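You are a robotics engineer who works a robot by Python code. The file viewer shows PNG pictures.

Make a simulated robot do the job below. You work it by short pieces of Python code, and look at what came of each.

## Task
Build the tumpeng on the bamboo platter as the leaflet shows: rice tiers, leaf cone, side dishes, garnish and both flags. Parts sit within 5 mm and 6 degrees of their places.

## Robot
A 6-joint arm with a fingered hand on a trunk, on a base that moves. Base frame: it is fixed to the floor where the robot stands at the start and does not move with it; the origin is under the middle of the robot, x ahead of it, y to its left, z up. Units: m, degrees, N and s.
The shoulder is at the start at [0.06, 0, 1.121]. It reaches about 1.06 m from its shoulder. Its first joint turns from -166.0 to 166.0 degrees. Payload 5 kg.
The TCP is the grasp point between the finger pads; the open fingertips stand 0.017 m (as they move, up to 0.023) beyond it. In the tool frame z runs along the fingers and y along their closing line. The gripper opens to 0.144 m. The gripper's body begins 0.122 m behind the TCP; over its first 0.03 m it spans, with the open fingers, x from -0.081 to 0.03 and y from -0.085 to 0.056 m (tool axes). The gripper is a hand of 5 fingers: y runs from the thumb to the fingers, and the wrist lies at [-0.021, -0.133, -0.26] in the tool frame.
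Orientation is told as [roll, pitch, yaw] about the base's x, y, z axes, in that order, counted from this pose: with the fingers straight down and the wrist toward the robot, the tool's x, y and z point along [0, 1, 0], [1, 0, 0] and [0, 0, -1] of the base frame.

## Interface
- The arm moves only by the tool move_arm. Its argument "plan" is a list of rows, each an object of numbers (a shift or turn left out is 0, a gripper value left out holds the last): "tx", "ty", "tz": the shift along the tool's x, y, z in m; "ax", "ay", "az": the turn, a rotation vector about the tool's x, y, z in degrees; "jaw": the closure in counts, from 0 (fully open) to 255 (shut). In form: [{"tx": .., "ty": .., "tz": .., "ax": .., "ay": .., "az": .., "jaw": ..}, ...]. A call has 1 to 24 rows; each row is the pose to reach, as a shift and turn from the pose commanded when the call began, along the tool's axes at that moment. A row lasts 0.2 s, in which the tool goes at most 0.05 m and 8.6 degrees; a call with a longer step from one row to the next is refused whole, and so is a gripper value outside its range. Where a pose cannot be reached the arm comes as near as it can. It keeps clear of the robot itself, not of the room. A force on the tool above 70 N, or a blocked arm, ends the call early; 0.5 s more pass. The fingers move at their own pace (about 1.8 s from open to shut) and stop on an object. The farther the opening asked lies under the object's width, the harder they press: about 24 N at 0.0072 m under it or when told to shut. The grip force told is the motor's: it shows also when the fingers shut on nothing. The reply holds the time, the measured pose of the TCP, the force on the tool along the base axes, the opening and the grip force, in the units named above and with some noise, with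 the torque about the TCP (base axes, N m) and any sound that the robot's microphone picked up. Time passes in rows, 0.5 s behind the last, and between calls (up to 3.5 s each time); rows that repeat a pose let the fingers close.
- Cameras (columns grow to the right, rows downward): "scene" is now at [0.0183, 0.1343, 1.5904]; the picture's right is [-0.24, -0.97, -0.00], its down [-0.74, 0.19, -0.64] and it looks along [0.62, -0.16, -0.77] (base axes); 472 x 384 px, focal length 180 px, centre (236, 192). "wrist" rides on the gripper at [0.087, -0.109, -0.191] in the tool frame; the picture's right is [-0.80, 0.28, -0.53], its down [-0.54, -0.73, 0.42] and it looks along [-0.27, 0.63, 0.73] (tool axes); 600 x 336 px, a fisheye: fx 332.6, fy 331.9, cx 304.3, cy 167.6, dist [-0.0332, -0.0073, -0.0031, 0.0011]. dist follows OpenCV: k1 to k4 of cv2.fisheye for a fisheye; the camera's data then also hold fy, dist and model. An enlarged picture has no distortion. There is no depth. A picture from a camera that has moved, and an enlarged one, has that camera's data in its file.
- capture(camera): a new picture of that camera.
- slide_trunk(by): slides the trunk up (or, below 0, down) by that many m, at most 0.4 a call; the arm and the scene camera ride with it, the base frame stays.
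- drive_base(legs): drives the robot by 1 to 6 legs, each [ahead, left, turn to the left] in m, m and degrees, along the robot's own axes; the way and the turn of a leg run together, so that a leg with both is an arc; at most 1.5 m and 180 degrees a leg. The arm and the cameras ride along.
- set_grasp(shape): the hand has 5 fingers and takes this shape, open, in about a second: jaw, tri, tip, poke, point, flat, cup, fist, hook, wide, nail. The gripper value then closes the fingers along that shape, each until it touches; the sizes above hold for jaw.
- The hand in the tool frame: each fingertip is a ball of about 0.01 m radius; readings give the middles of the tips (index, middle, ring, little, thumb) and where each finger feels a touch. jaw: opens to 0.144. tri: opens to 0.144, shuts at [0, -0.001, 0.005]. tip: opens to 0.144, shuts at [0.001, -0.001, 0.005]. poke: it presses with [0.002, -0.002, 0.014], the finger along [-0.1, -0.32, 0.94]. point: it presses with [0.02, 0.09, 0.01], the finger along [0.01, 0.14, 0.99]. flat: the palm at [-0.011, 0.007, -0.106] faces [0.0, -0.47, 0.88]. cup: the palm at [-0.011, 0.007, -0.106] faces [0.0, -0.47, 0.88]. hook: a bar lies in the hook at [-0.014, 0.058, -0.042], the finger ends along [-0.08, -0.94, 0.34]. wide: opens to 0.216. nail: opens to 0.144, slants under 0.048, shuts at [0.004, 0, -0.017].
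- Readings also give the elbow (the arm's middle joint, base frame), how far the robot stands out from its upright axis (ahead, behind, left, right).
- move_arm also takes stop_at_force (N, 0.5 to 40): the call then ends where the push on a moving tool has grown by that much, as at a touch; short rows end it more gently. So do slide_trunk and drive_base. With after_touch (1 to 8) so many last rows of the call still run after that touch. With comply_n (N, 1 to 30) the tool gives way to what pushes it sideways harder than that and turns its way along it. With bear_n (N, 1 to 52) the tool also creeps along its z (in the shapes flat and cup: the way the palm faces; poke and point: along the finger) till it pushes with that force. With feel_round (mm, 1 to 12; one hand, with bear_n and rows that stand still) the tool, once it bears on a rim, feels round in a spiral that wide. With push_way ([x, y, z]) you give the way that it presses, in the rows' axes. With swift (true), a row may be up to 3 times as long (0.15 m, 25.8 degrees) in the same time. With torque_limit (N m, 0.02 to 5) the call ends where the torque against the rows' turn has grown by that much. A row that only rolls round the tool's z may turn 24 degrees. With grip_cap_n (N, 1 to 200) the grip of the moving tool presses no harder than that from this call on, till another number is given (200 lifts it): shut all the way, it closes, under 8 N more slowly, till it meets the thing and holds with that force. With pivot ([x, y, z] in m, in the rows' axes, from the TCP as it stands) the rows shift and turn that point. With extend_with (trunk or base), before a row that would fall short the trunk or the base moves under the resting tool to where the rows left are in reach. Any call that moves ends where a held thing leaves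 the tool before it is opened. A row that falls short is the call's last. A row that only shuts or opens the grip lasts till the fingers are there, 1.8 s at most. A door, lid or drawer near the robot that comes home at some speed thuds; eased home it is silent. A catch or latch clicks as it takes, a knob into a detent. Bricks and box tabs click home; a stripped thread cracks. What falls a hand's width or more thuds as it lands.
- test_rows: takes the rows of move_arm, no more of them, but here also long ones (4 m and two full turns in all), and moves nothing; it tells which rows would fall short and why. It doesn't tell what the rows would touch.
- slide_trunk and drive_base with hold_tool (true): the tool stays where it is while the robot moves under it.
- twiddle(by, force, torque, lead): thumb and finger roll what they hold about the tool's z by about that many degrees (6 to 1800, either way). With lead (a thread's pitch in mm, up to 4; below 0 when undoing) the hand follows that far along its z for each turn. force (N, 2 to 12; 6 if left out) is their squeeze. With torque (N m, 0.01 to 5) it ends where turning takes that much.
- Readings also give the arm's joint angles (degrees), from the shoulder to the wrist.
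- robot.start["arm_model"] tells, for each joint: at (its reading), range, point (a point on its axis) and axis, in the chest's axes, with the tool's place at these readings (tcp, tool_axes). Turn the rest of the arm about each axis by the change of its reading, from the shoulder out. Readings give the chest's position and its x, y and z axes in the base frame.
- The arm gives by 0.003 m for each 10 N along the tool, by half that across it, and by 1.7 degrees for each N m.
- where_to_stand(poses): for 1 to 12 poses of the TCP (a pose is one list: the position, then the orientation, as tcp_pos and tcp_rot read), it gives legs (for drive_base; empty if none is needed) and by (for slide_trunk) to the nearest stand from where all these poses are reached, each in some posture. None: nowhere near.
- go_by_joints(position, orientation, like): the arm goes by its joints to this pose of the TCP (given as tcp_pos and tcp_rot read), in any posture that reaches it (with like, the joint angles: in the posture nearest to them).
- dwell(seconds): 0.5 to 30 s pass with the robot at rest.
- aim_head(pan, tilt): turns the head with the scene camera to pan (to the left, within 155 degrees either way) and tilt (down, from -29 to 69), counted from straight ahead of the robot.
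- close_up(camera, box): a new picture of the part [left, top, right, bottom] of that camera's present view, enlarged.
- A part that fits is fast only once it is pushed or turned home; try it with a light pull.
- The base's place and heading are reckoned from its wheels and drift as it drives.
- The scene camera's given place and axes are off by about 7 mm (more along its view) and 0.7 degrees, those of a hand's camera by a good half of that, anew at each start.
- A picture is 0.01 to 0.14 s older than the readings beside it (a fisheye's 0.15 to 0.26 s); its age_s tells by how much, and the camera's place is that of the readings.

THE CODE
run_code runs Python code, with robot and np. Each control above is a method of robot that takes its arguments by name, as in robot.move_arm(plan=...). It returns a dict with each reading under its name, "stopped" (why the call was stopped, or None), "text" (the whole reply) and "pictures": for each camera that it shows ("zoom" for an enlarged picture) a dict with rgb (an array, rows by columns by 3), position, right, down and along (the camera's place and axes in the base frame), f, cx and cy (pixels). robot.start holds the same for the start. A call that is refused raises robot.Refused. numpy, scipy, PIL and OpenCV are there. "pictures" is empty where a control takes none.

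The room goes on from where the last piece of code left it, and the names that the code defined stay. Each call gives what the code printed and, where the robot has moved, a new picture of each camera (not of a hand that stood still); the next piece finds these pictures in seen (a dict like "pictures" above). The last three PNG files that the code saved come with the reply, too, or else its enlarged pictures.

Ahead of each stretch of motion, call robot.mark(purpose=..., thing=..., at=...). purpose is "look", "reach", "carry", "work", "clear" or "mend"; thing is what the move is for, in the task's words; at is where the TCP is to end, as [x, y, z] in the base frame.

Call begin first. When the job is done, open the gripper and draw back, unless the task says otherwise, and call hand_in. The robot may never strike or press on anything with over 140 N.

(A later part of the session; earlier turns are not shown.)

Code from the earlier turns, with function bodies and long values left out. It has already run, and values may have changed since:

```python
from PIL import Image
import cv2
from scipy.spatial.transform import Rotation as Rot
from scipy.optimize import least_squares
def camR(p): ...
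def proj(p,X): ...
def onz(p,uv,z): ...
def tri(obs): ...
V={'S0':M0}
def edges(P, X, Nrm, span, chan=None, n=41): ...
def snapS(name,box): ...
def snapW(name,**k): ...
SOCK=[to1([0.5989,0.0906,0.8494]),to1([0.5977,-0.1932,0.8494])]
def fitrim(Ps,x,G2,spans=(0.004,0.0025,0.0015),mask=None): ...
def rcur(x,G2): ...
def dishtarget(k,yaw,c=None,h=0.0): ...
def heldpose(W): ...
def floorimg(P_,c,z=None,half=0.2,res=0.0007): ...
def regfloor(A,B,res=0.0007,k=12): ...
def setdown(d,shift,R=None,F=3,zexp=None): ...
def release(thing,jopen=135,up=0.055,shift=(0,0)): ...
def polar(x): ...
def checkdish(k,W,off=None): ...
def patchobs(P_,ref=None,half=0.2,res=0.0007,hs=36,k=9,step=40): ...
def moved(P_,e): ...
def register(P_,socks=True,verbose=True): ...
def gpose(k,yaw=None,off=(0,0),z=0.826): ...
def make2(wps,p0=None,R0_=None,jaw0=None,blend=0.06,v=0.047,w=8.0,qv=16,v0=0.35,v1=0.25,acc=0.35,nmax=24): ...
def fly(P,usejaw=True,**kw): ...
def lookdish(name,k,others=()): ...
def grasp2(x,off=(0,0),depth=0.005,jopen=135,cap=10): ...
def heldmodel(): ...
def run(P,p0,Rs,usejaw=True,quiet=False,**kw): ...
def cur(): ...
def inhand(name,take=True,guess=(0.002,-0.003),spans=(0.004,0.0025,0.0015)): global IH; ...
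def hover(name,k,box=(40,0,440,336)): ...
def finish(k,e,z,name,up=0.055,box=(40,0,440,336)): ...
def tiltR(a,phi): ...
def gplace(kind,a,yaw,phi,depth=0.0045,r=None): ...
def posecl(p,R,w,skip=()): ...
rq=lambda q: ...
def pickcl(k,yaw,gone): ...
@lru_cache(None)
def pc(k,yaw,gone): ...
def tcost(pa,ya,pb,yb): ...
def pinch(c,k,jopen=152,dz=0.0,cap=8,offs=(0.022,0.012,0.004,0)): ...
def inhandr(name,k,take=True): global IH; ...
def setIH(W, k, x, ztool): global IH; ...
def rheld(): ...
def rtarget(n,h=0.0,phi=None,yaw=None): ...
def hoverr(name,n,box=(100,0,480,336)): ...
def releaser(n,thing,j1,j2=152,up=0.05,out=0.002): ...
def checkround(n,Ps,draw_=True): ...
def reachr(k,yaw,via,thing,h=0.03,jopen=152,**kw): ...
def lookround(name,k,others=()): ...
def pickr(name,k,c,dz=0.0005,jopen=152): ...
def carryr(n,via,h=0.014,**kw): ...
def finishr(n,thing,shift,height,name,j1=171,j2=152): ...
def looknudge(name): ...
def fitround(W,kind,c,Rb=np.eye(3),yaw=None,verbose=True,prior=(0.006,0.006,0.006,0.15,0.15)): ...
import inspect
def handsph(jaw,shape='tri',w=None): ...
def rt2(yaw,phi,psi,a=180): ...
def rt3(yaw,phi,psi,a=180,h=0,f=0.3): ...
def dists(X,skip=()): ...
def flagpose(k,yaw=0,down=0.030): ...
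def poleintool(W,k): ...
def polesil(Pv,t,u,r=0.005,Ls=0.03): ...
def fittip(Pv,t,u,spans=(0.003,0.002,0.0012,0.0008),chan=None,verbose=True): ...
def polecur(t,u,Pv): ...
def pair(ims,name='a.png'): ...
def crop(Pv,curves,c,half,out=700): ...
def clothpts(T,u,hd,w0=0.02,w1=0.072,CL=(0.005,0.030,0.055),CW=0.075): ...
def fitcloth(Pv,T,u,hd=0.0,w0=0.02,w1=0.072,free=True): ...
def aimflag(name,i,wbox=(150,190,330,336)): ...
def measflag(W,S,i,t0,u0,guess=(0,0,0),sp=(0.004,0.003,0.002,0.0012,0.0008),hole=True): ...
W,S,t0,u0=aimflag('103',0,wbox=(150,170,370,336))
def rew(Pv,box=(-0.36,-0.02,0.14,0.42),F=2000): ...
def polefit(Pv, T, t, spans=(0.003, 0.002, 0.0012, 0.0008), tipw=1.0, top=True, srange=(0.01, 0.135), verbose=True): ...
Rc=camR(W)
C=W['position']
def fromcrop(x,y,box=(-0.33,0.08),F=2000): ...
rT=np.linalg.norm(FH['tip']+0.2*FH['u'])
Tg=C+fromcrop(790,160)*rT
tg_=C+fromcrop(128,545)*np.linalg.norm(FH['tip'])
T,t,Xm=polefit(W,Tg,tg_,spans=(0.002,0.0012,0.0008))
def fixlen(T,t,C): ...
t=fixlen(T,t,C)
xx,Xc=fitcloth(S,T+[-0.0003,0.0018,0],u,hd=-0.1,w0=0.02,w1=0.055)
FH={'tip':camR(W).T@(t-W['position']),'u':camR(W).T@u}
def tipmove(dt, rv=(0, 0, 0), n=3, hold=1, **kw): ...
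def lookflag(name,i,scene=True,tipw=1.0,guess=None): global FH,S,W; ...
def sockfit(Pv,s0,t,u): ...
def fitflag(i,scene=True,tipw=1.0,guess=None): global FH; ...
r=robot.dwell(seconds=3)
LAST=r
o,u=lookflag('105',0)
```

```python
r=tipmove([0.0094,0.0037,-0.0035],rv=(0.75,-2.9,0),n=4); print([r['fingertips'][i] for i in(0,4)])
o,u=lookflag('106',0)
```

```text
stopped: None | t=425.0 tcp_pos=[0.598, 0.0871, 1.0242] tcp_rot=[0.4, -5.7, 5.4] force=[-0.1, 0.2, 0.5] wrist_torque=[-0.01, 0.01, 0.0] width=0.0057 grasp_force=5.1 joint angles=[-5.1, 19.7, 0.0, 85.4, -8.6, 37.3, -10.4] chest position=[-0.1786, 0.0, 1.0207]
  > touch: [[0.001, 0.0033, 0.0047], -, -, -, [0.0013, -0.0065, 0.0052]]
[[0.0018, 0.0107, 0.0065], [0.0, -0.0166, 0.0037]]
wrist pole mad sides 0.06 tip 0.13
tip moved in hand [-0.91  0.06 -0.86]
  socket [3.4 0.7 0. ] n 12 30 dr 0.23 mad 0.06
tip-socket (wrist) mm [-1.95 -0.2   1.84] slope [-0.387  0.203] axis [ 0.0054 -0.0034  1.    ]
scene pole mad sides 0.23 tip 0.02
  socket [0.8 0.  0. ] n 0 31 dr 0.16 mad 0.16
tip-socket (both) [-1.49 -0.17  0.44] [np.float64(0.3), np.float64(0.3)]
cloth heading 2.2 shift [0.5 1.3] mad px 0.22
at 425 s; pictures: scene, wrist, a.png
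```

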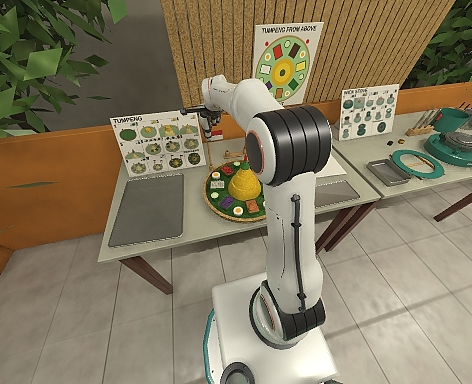

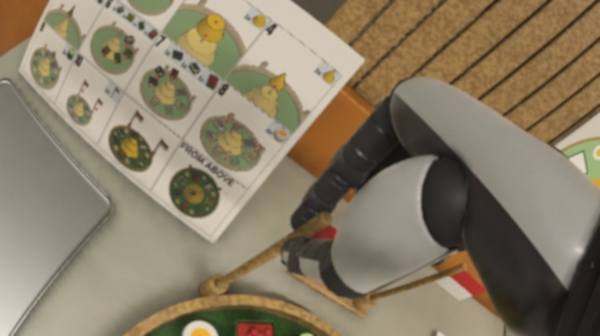

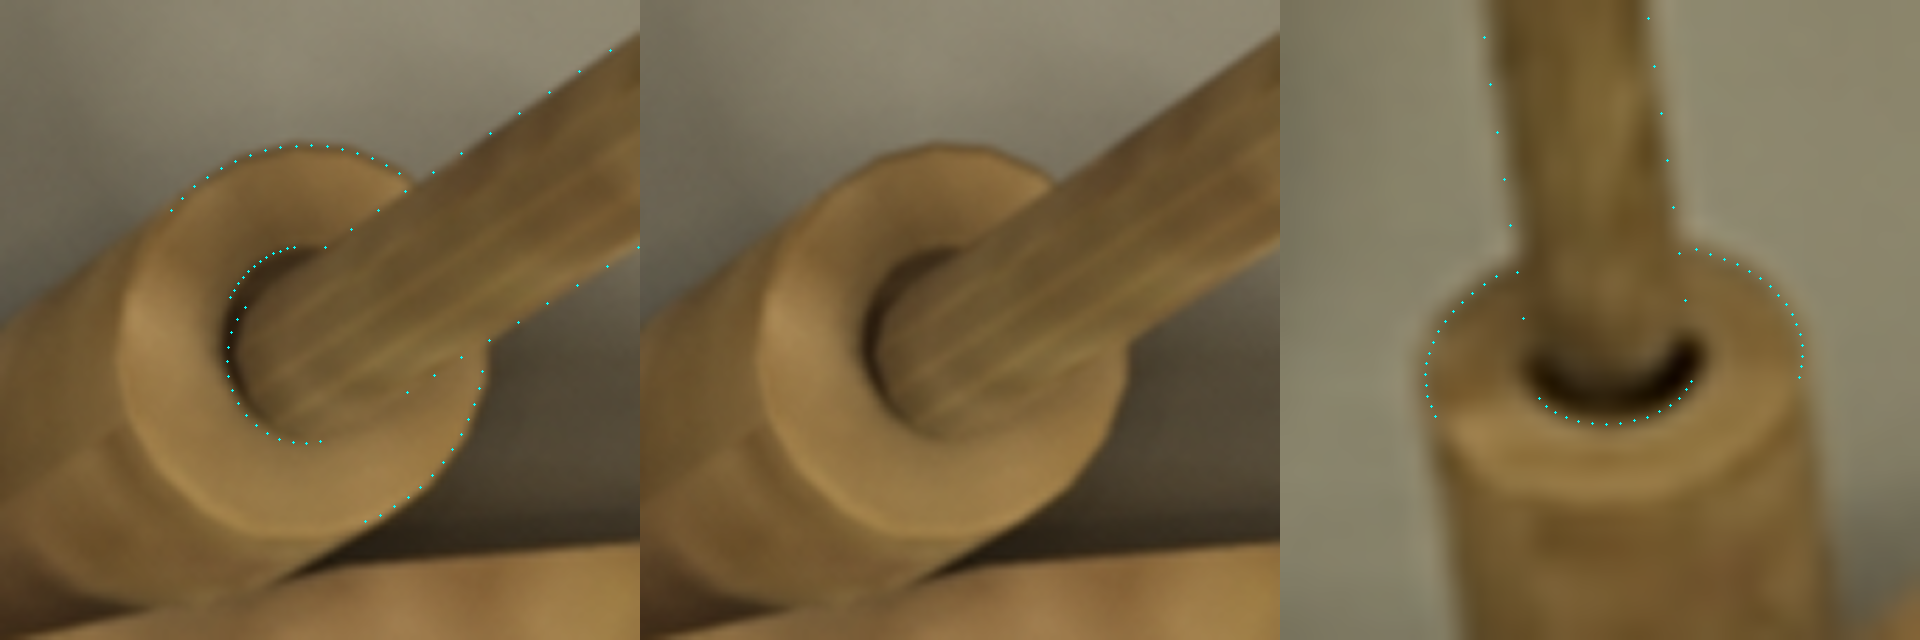

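```python
def tipdark(Pv,T,t,s):
    # slide the tip along the pole's picture so that its edge fits the bright-to-dark step over the hole
    t=t.copy()
    for sp in(0.003,0.0015,0.001):
        u=(T-t)/np.linalg.norm(T-t); X,N,n,dn=polesil(Pv,t,u); X,N=X[28:],N[28:]; uv,g=edges(Pv,X,N,sp,chan=(-1,-1,0)); u0_=proj(Pv,X); nn=proj(Pv,X+N*0.001)-u0_; sc=np.linalg.norm(nn,axis=1); e=((uv-u0_)*nn).sum(1)/sc**2
        inh=np.linalg.norm(onz(Pv,uv,s[2])[:,:2]-s[:2],axis=1)<0.0053; wgt=np.clip(g,0,None)**2*inh*(g>0.5*g.max()); a=N@dn
        if wgt.sum()==0: print('no dark edge'); return t
        t=t+dn*0.001*(wgt*a*e).sum()/(wgt*a*a).sum()
    return t
def fitflag2(i,scene=True,guess=None,upd=True):
    global FH
    s0=SOCK[i]; C=W['position']; t=C+camR(W)@FH['tip']; T=t+0.2*camR(W)@FH['u']
    if guess is not None: t=t+guess
    T,t,_=polefit(W,T,t,spans=(0.005,0.003,0.002,0.001),tipw=0.0,verbose=False); u=(T-t)/0.2; s,Xs=sockfit(W,s0,t,u)
    t=tipdark(W,T,t,s); T,t,Xm=polefit(W,T,t,spans=(0.0008,),tipw=0.0); t=fixlen(T,t,C); u=(T-t)/0.2; s,Xs=sockfit(W,s0,t,u)
    nw=camR(W).T@(t-C); print('tip moved in hand (base axes)',(camR(W)@(nw-FH['tip'])*1e3).round(2)); 
    if upd: FH={'tip':nw,'u':camR(W).T@u}
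    d=(t-C)/(t-C)[2]; print('tip-socket (wrist) mm',((t-s)*1e3).round(2),'slope',d[:2].round(3),'axis',u.round(4)); ims=[crop(W,[Xm,Xs],s+[0,0,0.003],0.02,640),crop(W,[],s+[0,0,0.003],0.02,640)]; out=t-s
    if scene:
        ts=t-s+s0; T2,t2,X2=polefit(S,ts+0.2*u,ts,spans=(0.003,0.002,0.0012),top=False,srange=(0.012,0.11),tipw=0.0); s2,Xs2=sockfit(S,s0,t2,u); t2=tipdark(S,T2,t2,s2); ims.append(crop(S,[polecur(t2,u,S),Xs2],s2+[0,0,0.003],0.02,640))
        lt=lambda P_:{k:v for k,v in P_.items() if k not in('rgb','blur')}
        X,e=tri([(moved(lt(W),np.r_[s0-s,0,0,0]),proj(W,t)[0]),(moved(lt(S),np.r_[s0-s2,0,0,0]),proj(S,t2)[0])]); print('tip-socket (both)',((X-s0)*1e3).round(2),e); out=X-s0
    pair(ims); return out,u
o,u=fitflag2(0)
```

```text
socket [3.3 0.7 0. ] n 0 29 dr 0.24 mad 0.07
no dark edge
wrist pole mad sides 0.16 tip 0.00
  socket [3.2 0.7 0. ] n 72 43 dr 0.36 mad 0.17
tip moved in hand (base axes) [ 45.09 -28.59   6.59]
tip-socket (wrist) mm [ 43.37 -28.86   8.42] slope [-0.524  0.29 ] axis [-0.2217  0.141   0.9649]
scene pole mad sides 0.44 tip 0.00
  socket [0.3 0.1 0. ] n 72 43 dr 0.16 mad 0.28
no dark edge
tip-socket (both) [-28.1    1.68 152.04] [np.float64(10.8), np.float64(10.8)]
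at 425 s; pictures: a.png
```

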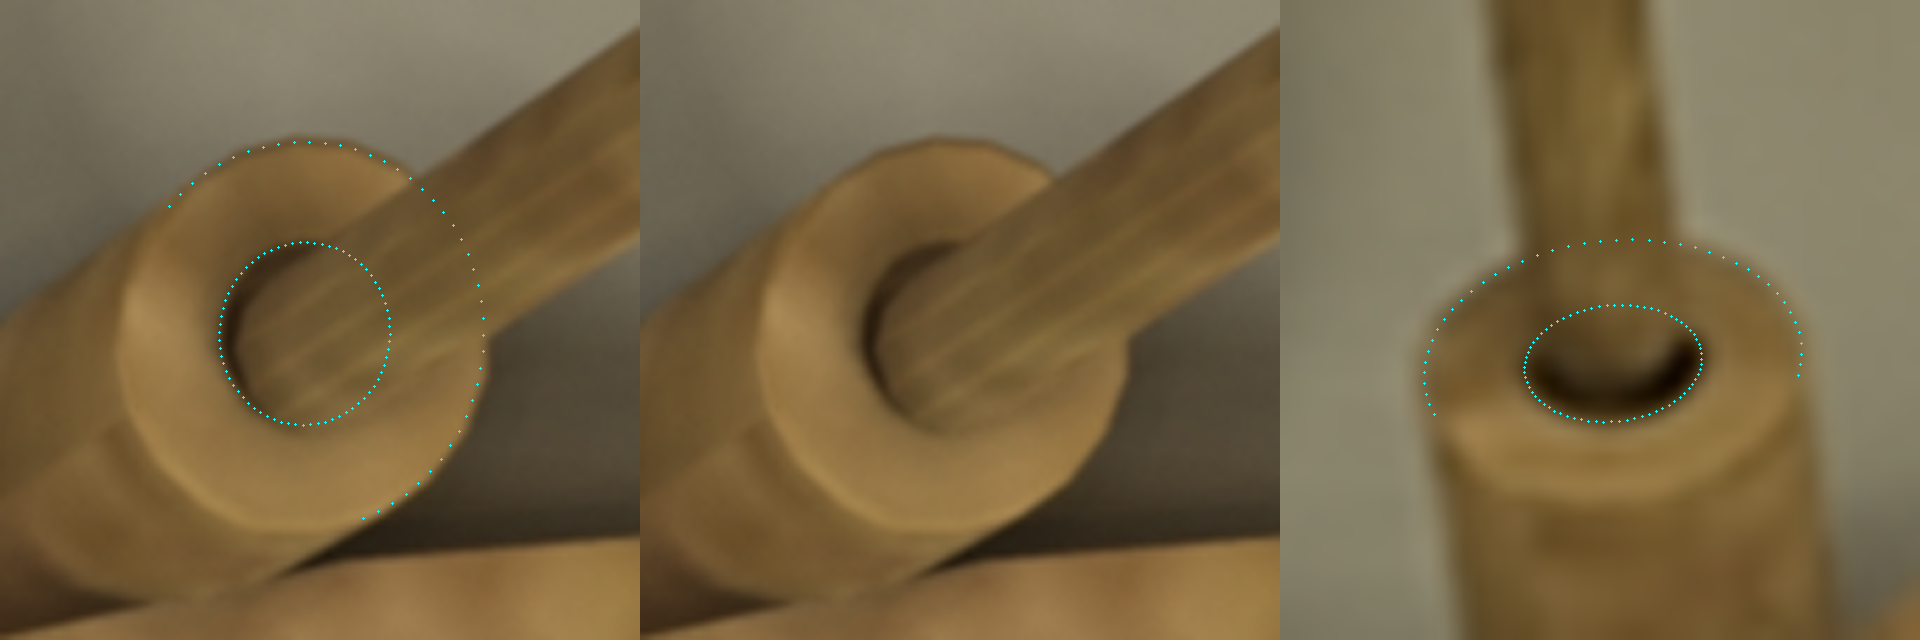

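```python
src=inspect.getsource(polefit).replace("y*10]","y*10,[(3000 if tipw==0 else 0)*((y[2:]@Bt)@polesil(Pv,t,(T-t)/np.linalg.norm(T-t))[3])]]"); exec(src)
t_=SOCK[0]+np.array([3.4-1.95,0.7-0.2,1.84])*1e-3; FH={'tip':camR(W).T@(t_-W['position']),'u':camR(W).T@np.array([0.0054,-0.0034,1.0])}
o,u=fitflag2(0)
```

```text
socket [3.4 0.7 0. ] n 12 30 dr 0.25 mad 0.07
wrist pole mad sides 0.05 tip 0.00
  socket [3.4 0.7 0. ] n 16 30 dr 0.24 mad 0.05
tip moved in hand (base axes) [ 0.84 -0.46  0.01]
tip-socket (wrist) mm [-1.07 -0.63  1.85] slope [-0.389  0.204] axis [ 0.0011 -0.0014  1.    ]
scene pole mad sides 0.16 tip 0.00
  socket [0.8 0.  0. ] n 0 31 dr 0.16 mad 0.16
tip-socket (both) [-2.19  0.07  4.63] [np.float64(0.1), np.float64(0.1)]
at 425 s; pictures: a.png
```

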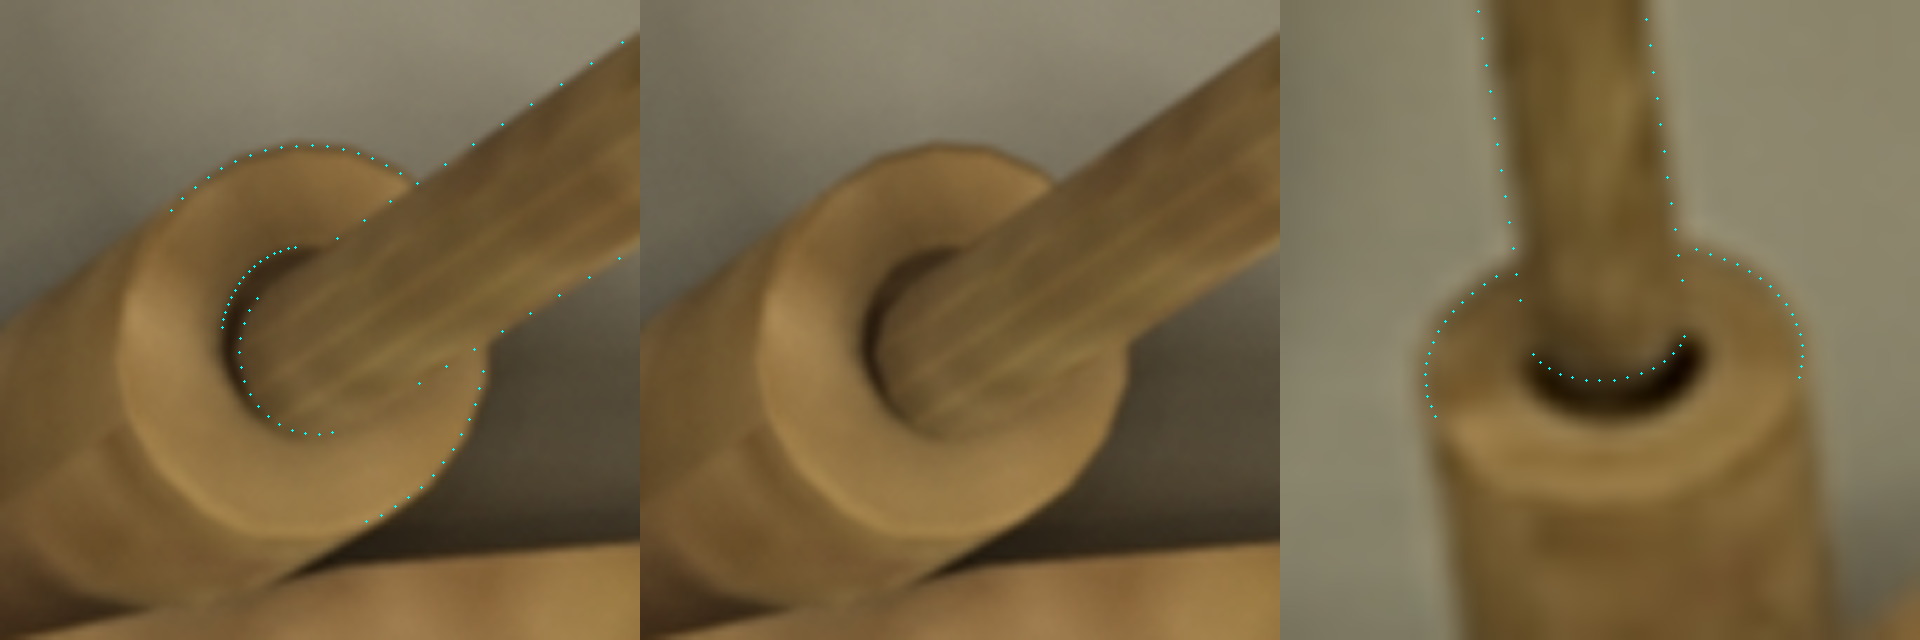

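```python
def lookflag2(name,i,**kw):
    global W,S
    s0=SOCK[i]; W=snapW('W'+name,nx=2,ny=2,box=(170,180,370,320)); Sx=robot.capture(camera='scene')['pictures']['scene']; uv=proj(Sx,s0)[0]; S=snapS('S'+name,(int(uv[0])-30,int(uv[1])-55,int(uv[0])+40,int(uv[1])+15))
    return fitflag2(i,**kw)
r=tipmove([0.0016,0.0004,-0.0012],n=2,hold=0); print([r['fingertips'][i] for i in(0,4)])
o,u=lookflag2('107',0)
```

```text
stopped: None | t=425.7 tcp_pos=[0.5994, 0.0884, 1.0232] tcp_rot=[0.3, -5.6, 5.4] force=[-0.1, 0.9, 1.0] wrist_torque=[0.01, 0.02, 0.03] width=0.0069 grasp_force=4.4 joint angles=[-5.1, 20.1, 0.0, 85.0, -8.7, 37.3, -10.4] chest position=[-0.1785, 0.0, 1.0207]
  > touch: [[0.0012, 0.0019, 0.0046], -, -, -, [0.0018, -0.0078, 0.0035]]
[[0.0012, 0.0099, 0.0055], [0.0003, -0.0173, 0.0039]]
  socket [3.3 0.2 0. ] n 32 30 dr 0.25 mad 0.06
wrist pole mad sides 0.06 tip 0.00
  socket [3.3 0.2 0. ] n 34 30 dr 0.26 mad 0.06
tip moved in hand (base axes) [-0.06 -0.62 -0.02]
tip-socket (wrist) mm [ 0.66 -1.1   2.55] slope [-0.387  0.207] axis [0.003  0.0024 1.    ]
scene pole mad sides 0.39 tip 0.00
  socket [0.4 0.1 0. ] n 41 26 dr 0.42 mad 0.21
tip-socket (both) [-3.08  3.15 10.39] [np.float64(2.6), np.float64(2.6)]
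at 426 s; pictures: scene, wrist, a.png
```

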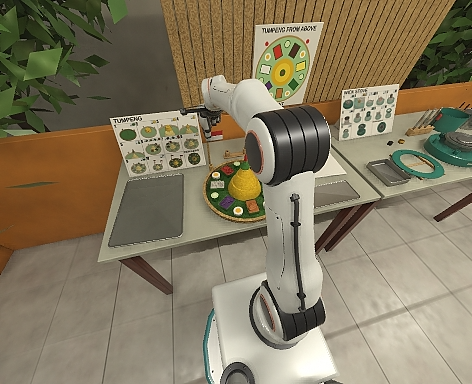

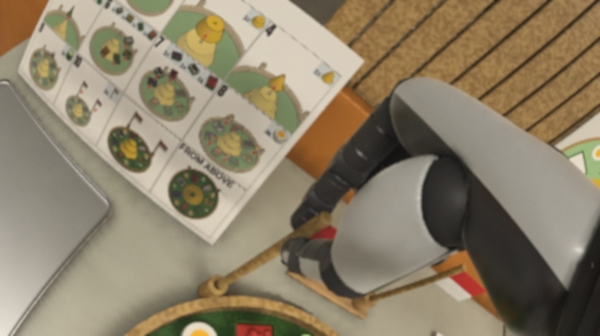

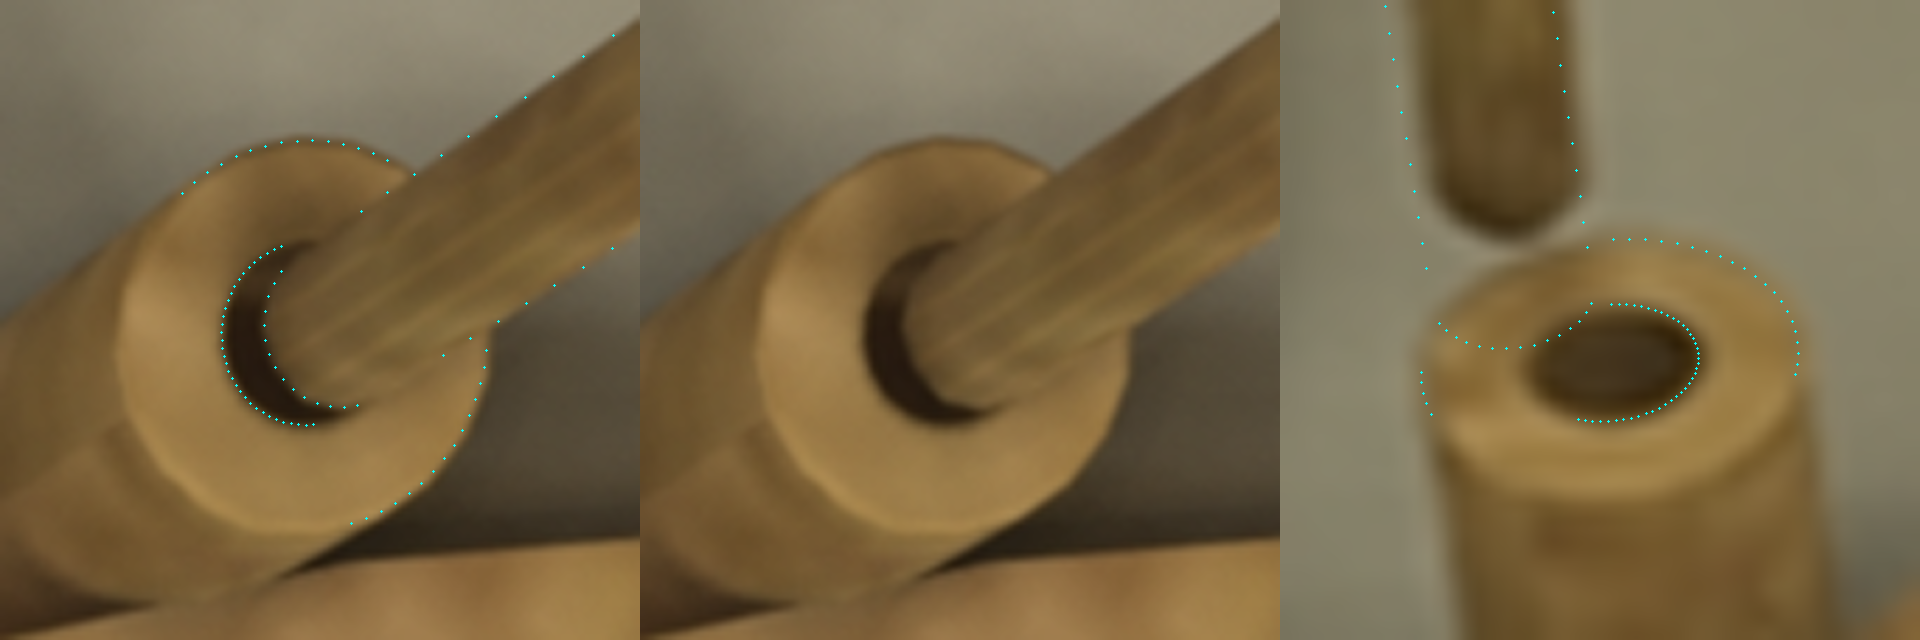

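```python
FH0=dict(FH)
W=snapW('W108',nx=2,ny=2,box=(170,180,370,320)); S=snapS('S108',(180,95,260,180))
a_=rew(V['W107'],box=(-0.33,0.08,0.12,0.40)); b_=rew(V['W108'],box=(-0.33,0.08,0.12,0.40))
Image.fromarray(np.hstack([a_,b_])).save('a.png'); Image.fromarray(cv2.resize(S['rgb'],None,fx=2,fy=2,interpolation=cv2.INTER_CUBIC)).save('b.png')
c=robot.capture(camera='wrist'); print(c['text'][:600])
```

```text
taken
at 426 s; pictures: a.png, b.png
```

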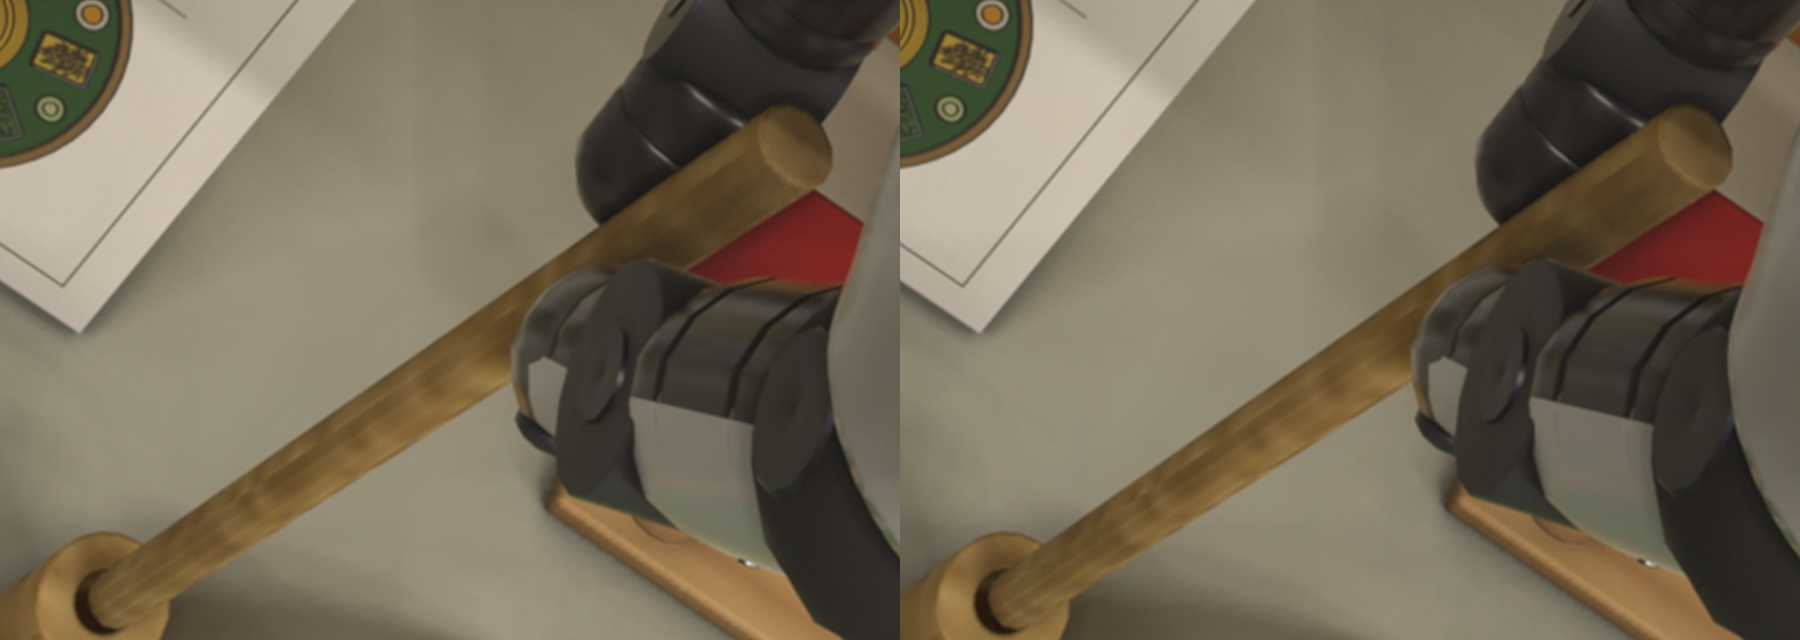

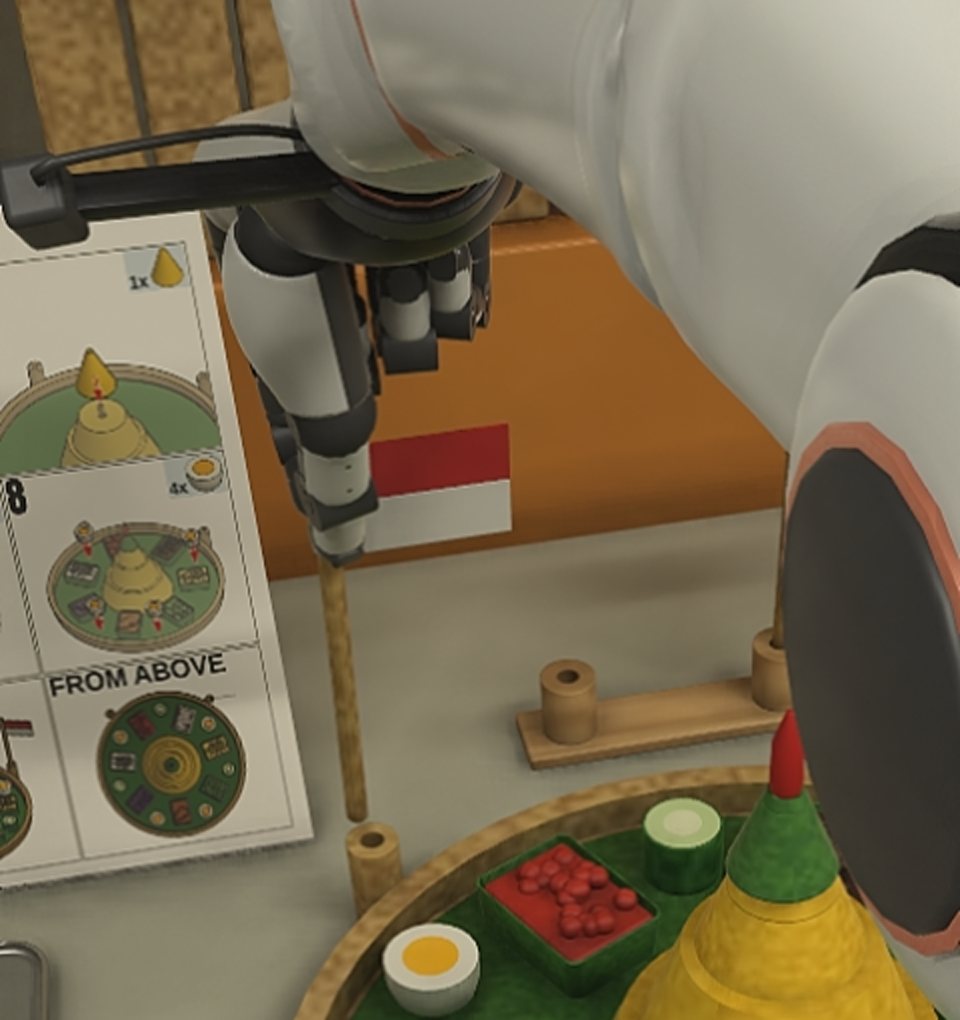

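```python
r=robot.dwell(seconds=0.5); LAST=r; print(r['width'],r['grasp_force'],[r['fingertips'][i] for i in(0,4)],r['text'][-900:-500])
W=snapW('W109',nx=2,ny=2,box=(170,180,370,320)); S=snapS('S109',(180,95,260,180))
a_=rew(V['W107'],box=(-0.35,0.08,0.12,0.44)); b_=rew(V['W109'],box=(-0.35,0.08,0.12,0.44))
Image.fromarray(np.vstack([np.hstack([a_,b_]),np.hstack([(a_//2+b_//2),np.clip(128+2*(a_.astype(int)-b_),0,255).astype(np.uint8)])])).save('a.png'); Image.fromarray(cv2.resize(S['rgb'],None,fx=2,fy=2,interpolation=cv2.INTER_CUBIC)).save('b.png')
```

```text
0.0073 5.2 [[0.0012, 0.0099, 0.0055], [0.0003, -0.0173, 0.0039]] t: 426.2
tcp_pos: [0.5993, 0.0884, 1.0233]
tcp_rot: [0.3, -5.6, 5.4]
force: [-0.1, 0.4, -0.1]
mean force: [0.07, 0.02, 0.09]
wrist_torque: [0.0, 0.0, -0.03]
width: 0.0073
grasp_force: 5.2
shape: tip
fingertips: [[0.0012, 0.0099, 0.0055], [-0.0111, -0.0042, -0.0808], [-0.0359, -0.0073, -0.0908]
at 426 s; pictures: scene, wrist, a.png, b.png
```

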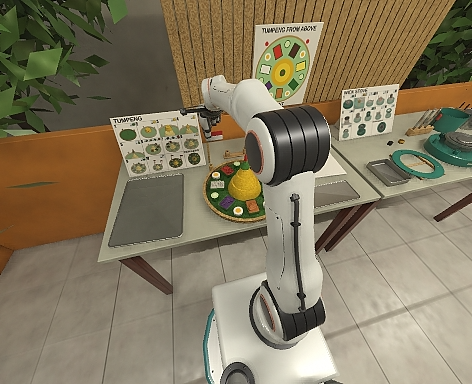

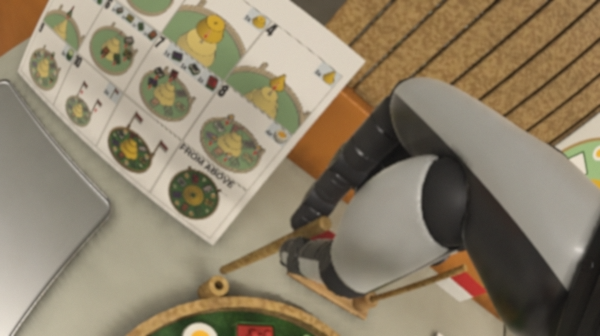

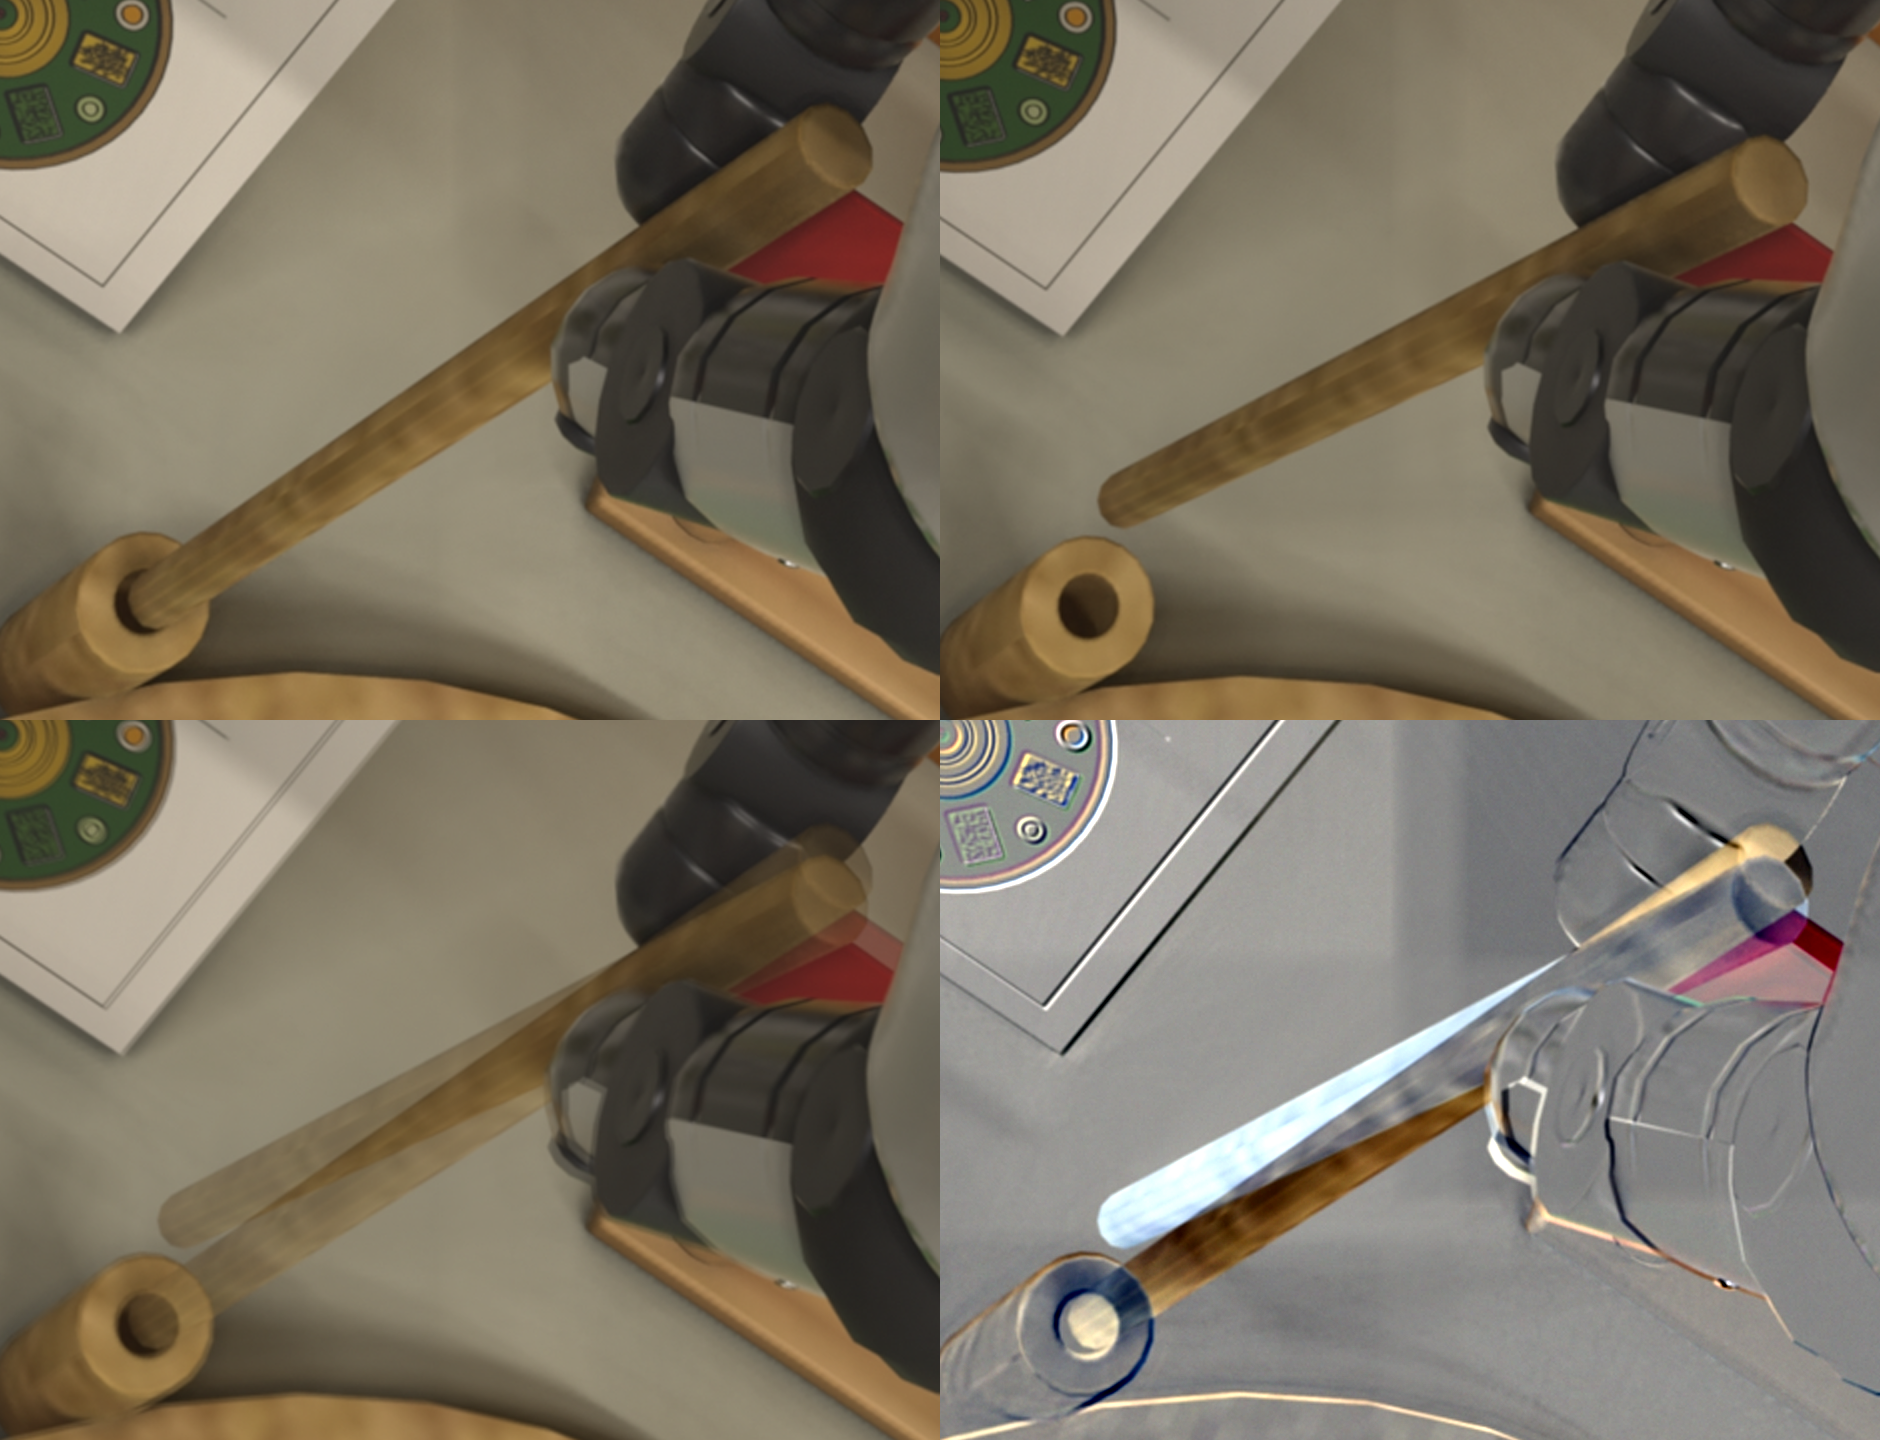

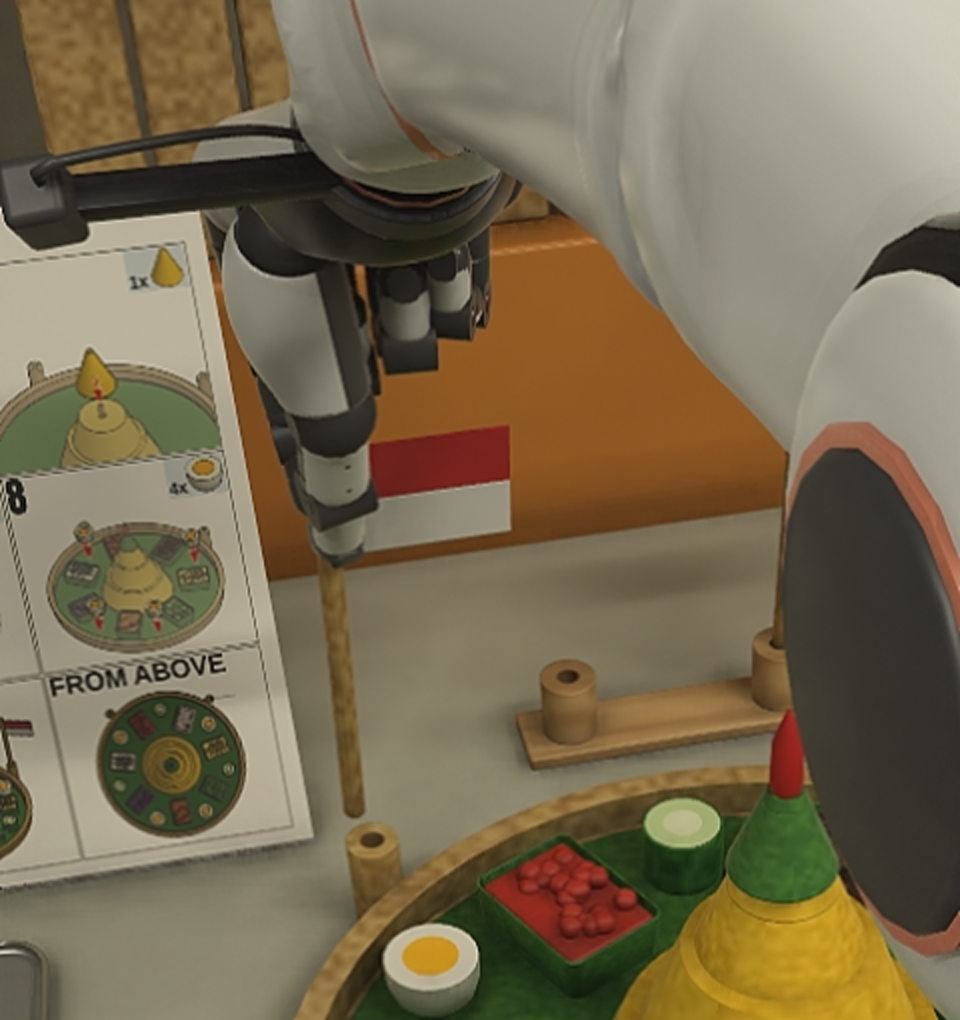

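```python
def setguess(top,tip,box=(-0.35,0.08),F=2000):
    global FH
    f=lambda x,y:(lambda d:d/np.linalg.norm(d))(np.array([x/F+box[0],y/F+box[1],1]))
    T=f(*top)*rT; t=fixlen(T,f(*tip),np.zeros(3)); FH={'tip':t,'u':(T-t)/0.2}
setguess((1770-940,181),(1124-940,499))
o,u=fitflag(0,scene=True)
```

```text
wrist pole mad sides 0.05 tip 0.06
tip moved in hand [0.23 0.09 0.02]
  socket [ 3.  -0.9  0. ] n 72 43 dr 0.13 mad 0.07
tip-socket (wrist) mm [18.47  4.21  2.08] slope [-0.436  0.195] axis [-0.0989 -0.0264  0.9947]
scene pole mad sides 0.27 tip 0.04
  socket [ 0.4 -0.1  0. ] n 72 43 dr 0.48 mad 0.28
tip-socket (both) [17.61  4.61  4.02] [np.float64(0.0), np.float64(0.0)]
cloth heading 2.1 shift [ 0.2 -0.3] mad px 0.25
at 426 s; pictures: a.png
```

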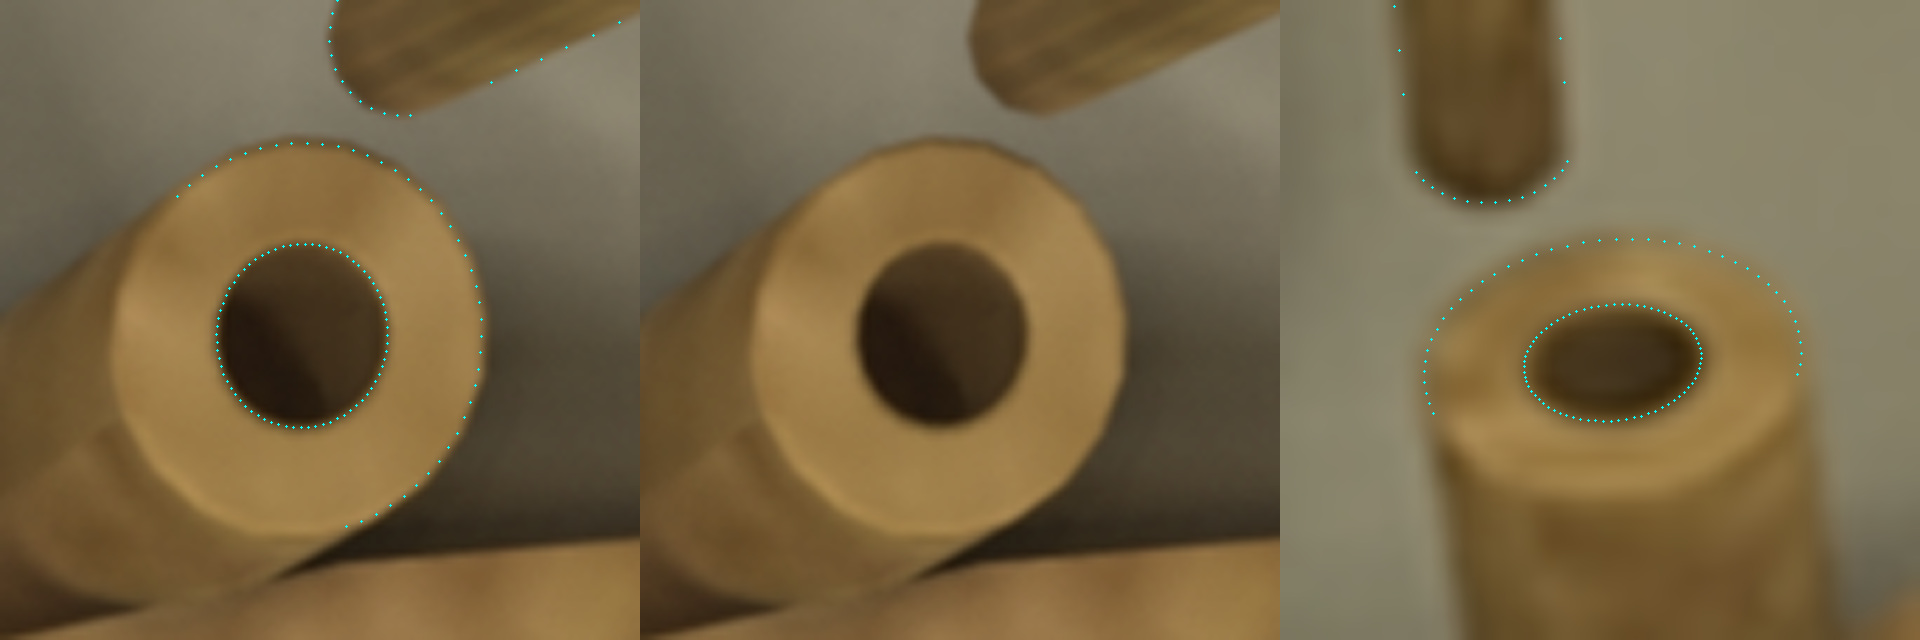

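```python
r=tipmove([-0.0176,-0.0046,0.0],rv=(-1.0,3.5,-1.0),n=4,hold=1,grip_cap_n=9); print([r['fingertips'][i] for i in(0,4)])
W=snapW('W110',nx=2,ny=2,box=(170,180,370,320)); S=snapS('S110',(180,105,250,180))
a_=rew(V['W109'],box=(-0.35,0.08,0.12,0.44)); b_=rew(V['W110'],box=(-0.35,0.08,0.12,0.44))
Image.fromarray(np.hstack([a_,b_])).save('b.png'); FH1=dict(FH)
o,u=fitflag(0,scene=True)
```

```text
stopped: None | t=427.3 tcp_pos=[0.5911, 0.0869, 1.0246] tcp_rot=[-0.5, -2.4, 4.3] force=[0.0, 0.0, -0.3] wrist_torque=[-0.03, -0.04, -0.01] width=0.0054 grasp_force=9.0 joint angles=[-5.7, 20.9, 0.0, 82.5, -13.0, 43.2, -9.1] chest position=[-0.1785, 0.0, 1.0207]
  > touch: [[0.0015, 0.0034, 0.0043], -, -, -, [0.0023, -0.007, 0.004]]
[[0.0016, 0.0104, 0.006], [-0.0007, -0.0161, 0.0033]]
wrist pole mad sides 0.05 tip 0.30
tip moved in hand [-1.11  3.64 -3.66]
  socket [0.5 0.5 0. ] n 21 29 dr 0.30 mad 0.05
tip-socket (wrist) mm [-1.73 -0.89  2.41] slope [-0.356  0.218] axis [-0.0126 -0.0005  0.9999]
scene pole mad sides 0.22 tip 0.05
  socket [0.7 0.1 0. ] n 2 31 dr 0.05 mad 0.11
tip-socket (both) [-0.93 -0.96 -0.2 ] [np.float64(0.5), np.float64(0.5)]
cloth heading -0.7 shift [-0.6 -1.6] mad px 0.20
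at 427 s; pictures: scene, wrist, b.png, a.png
```

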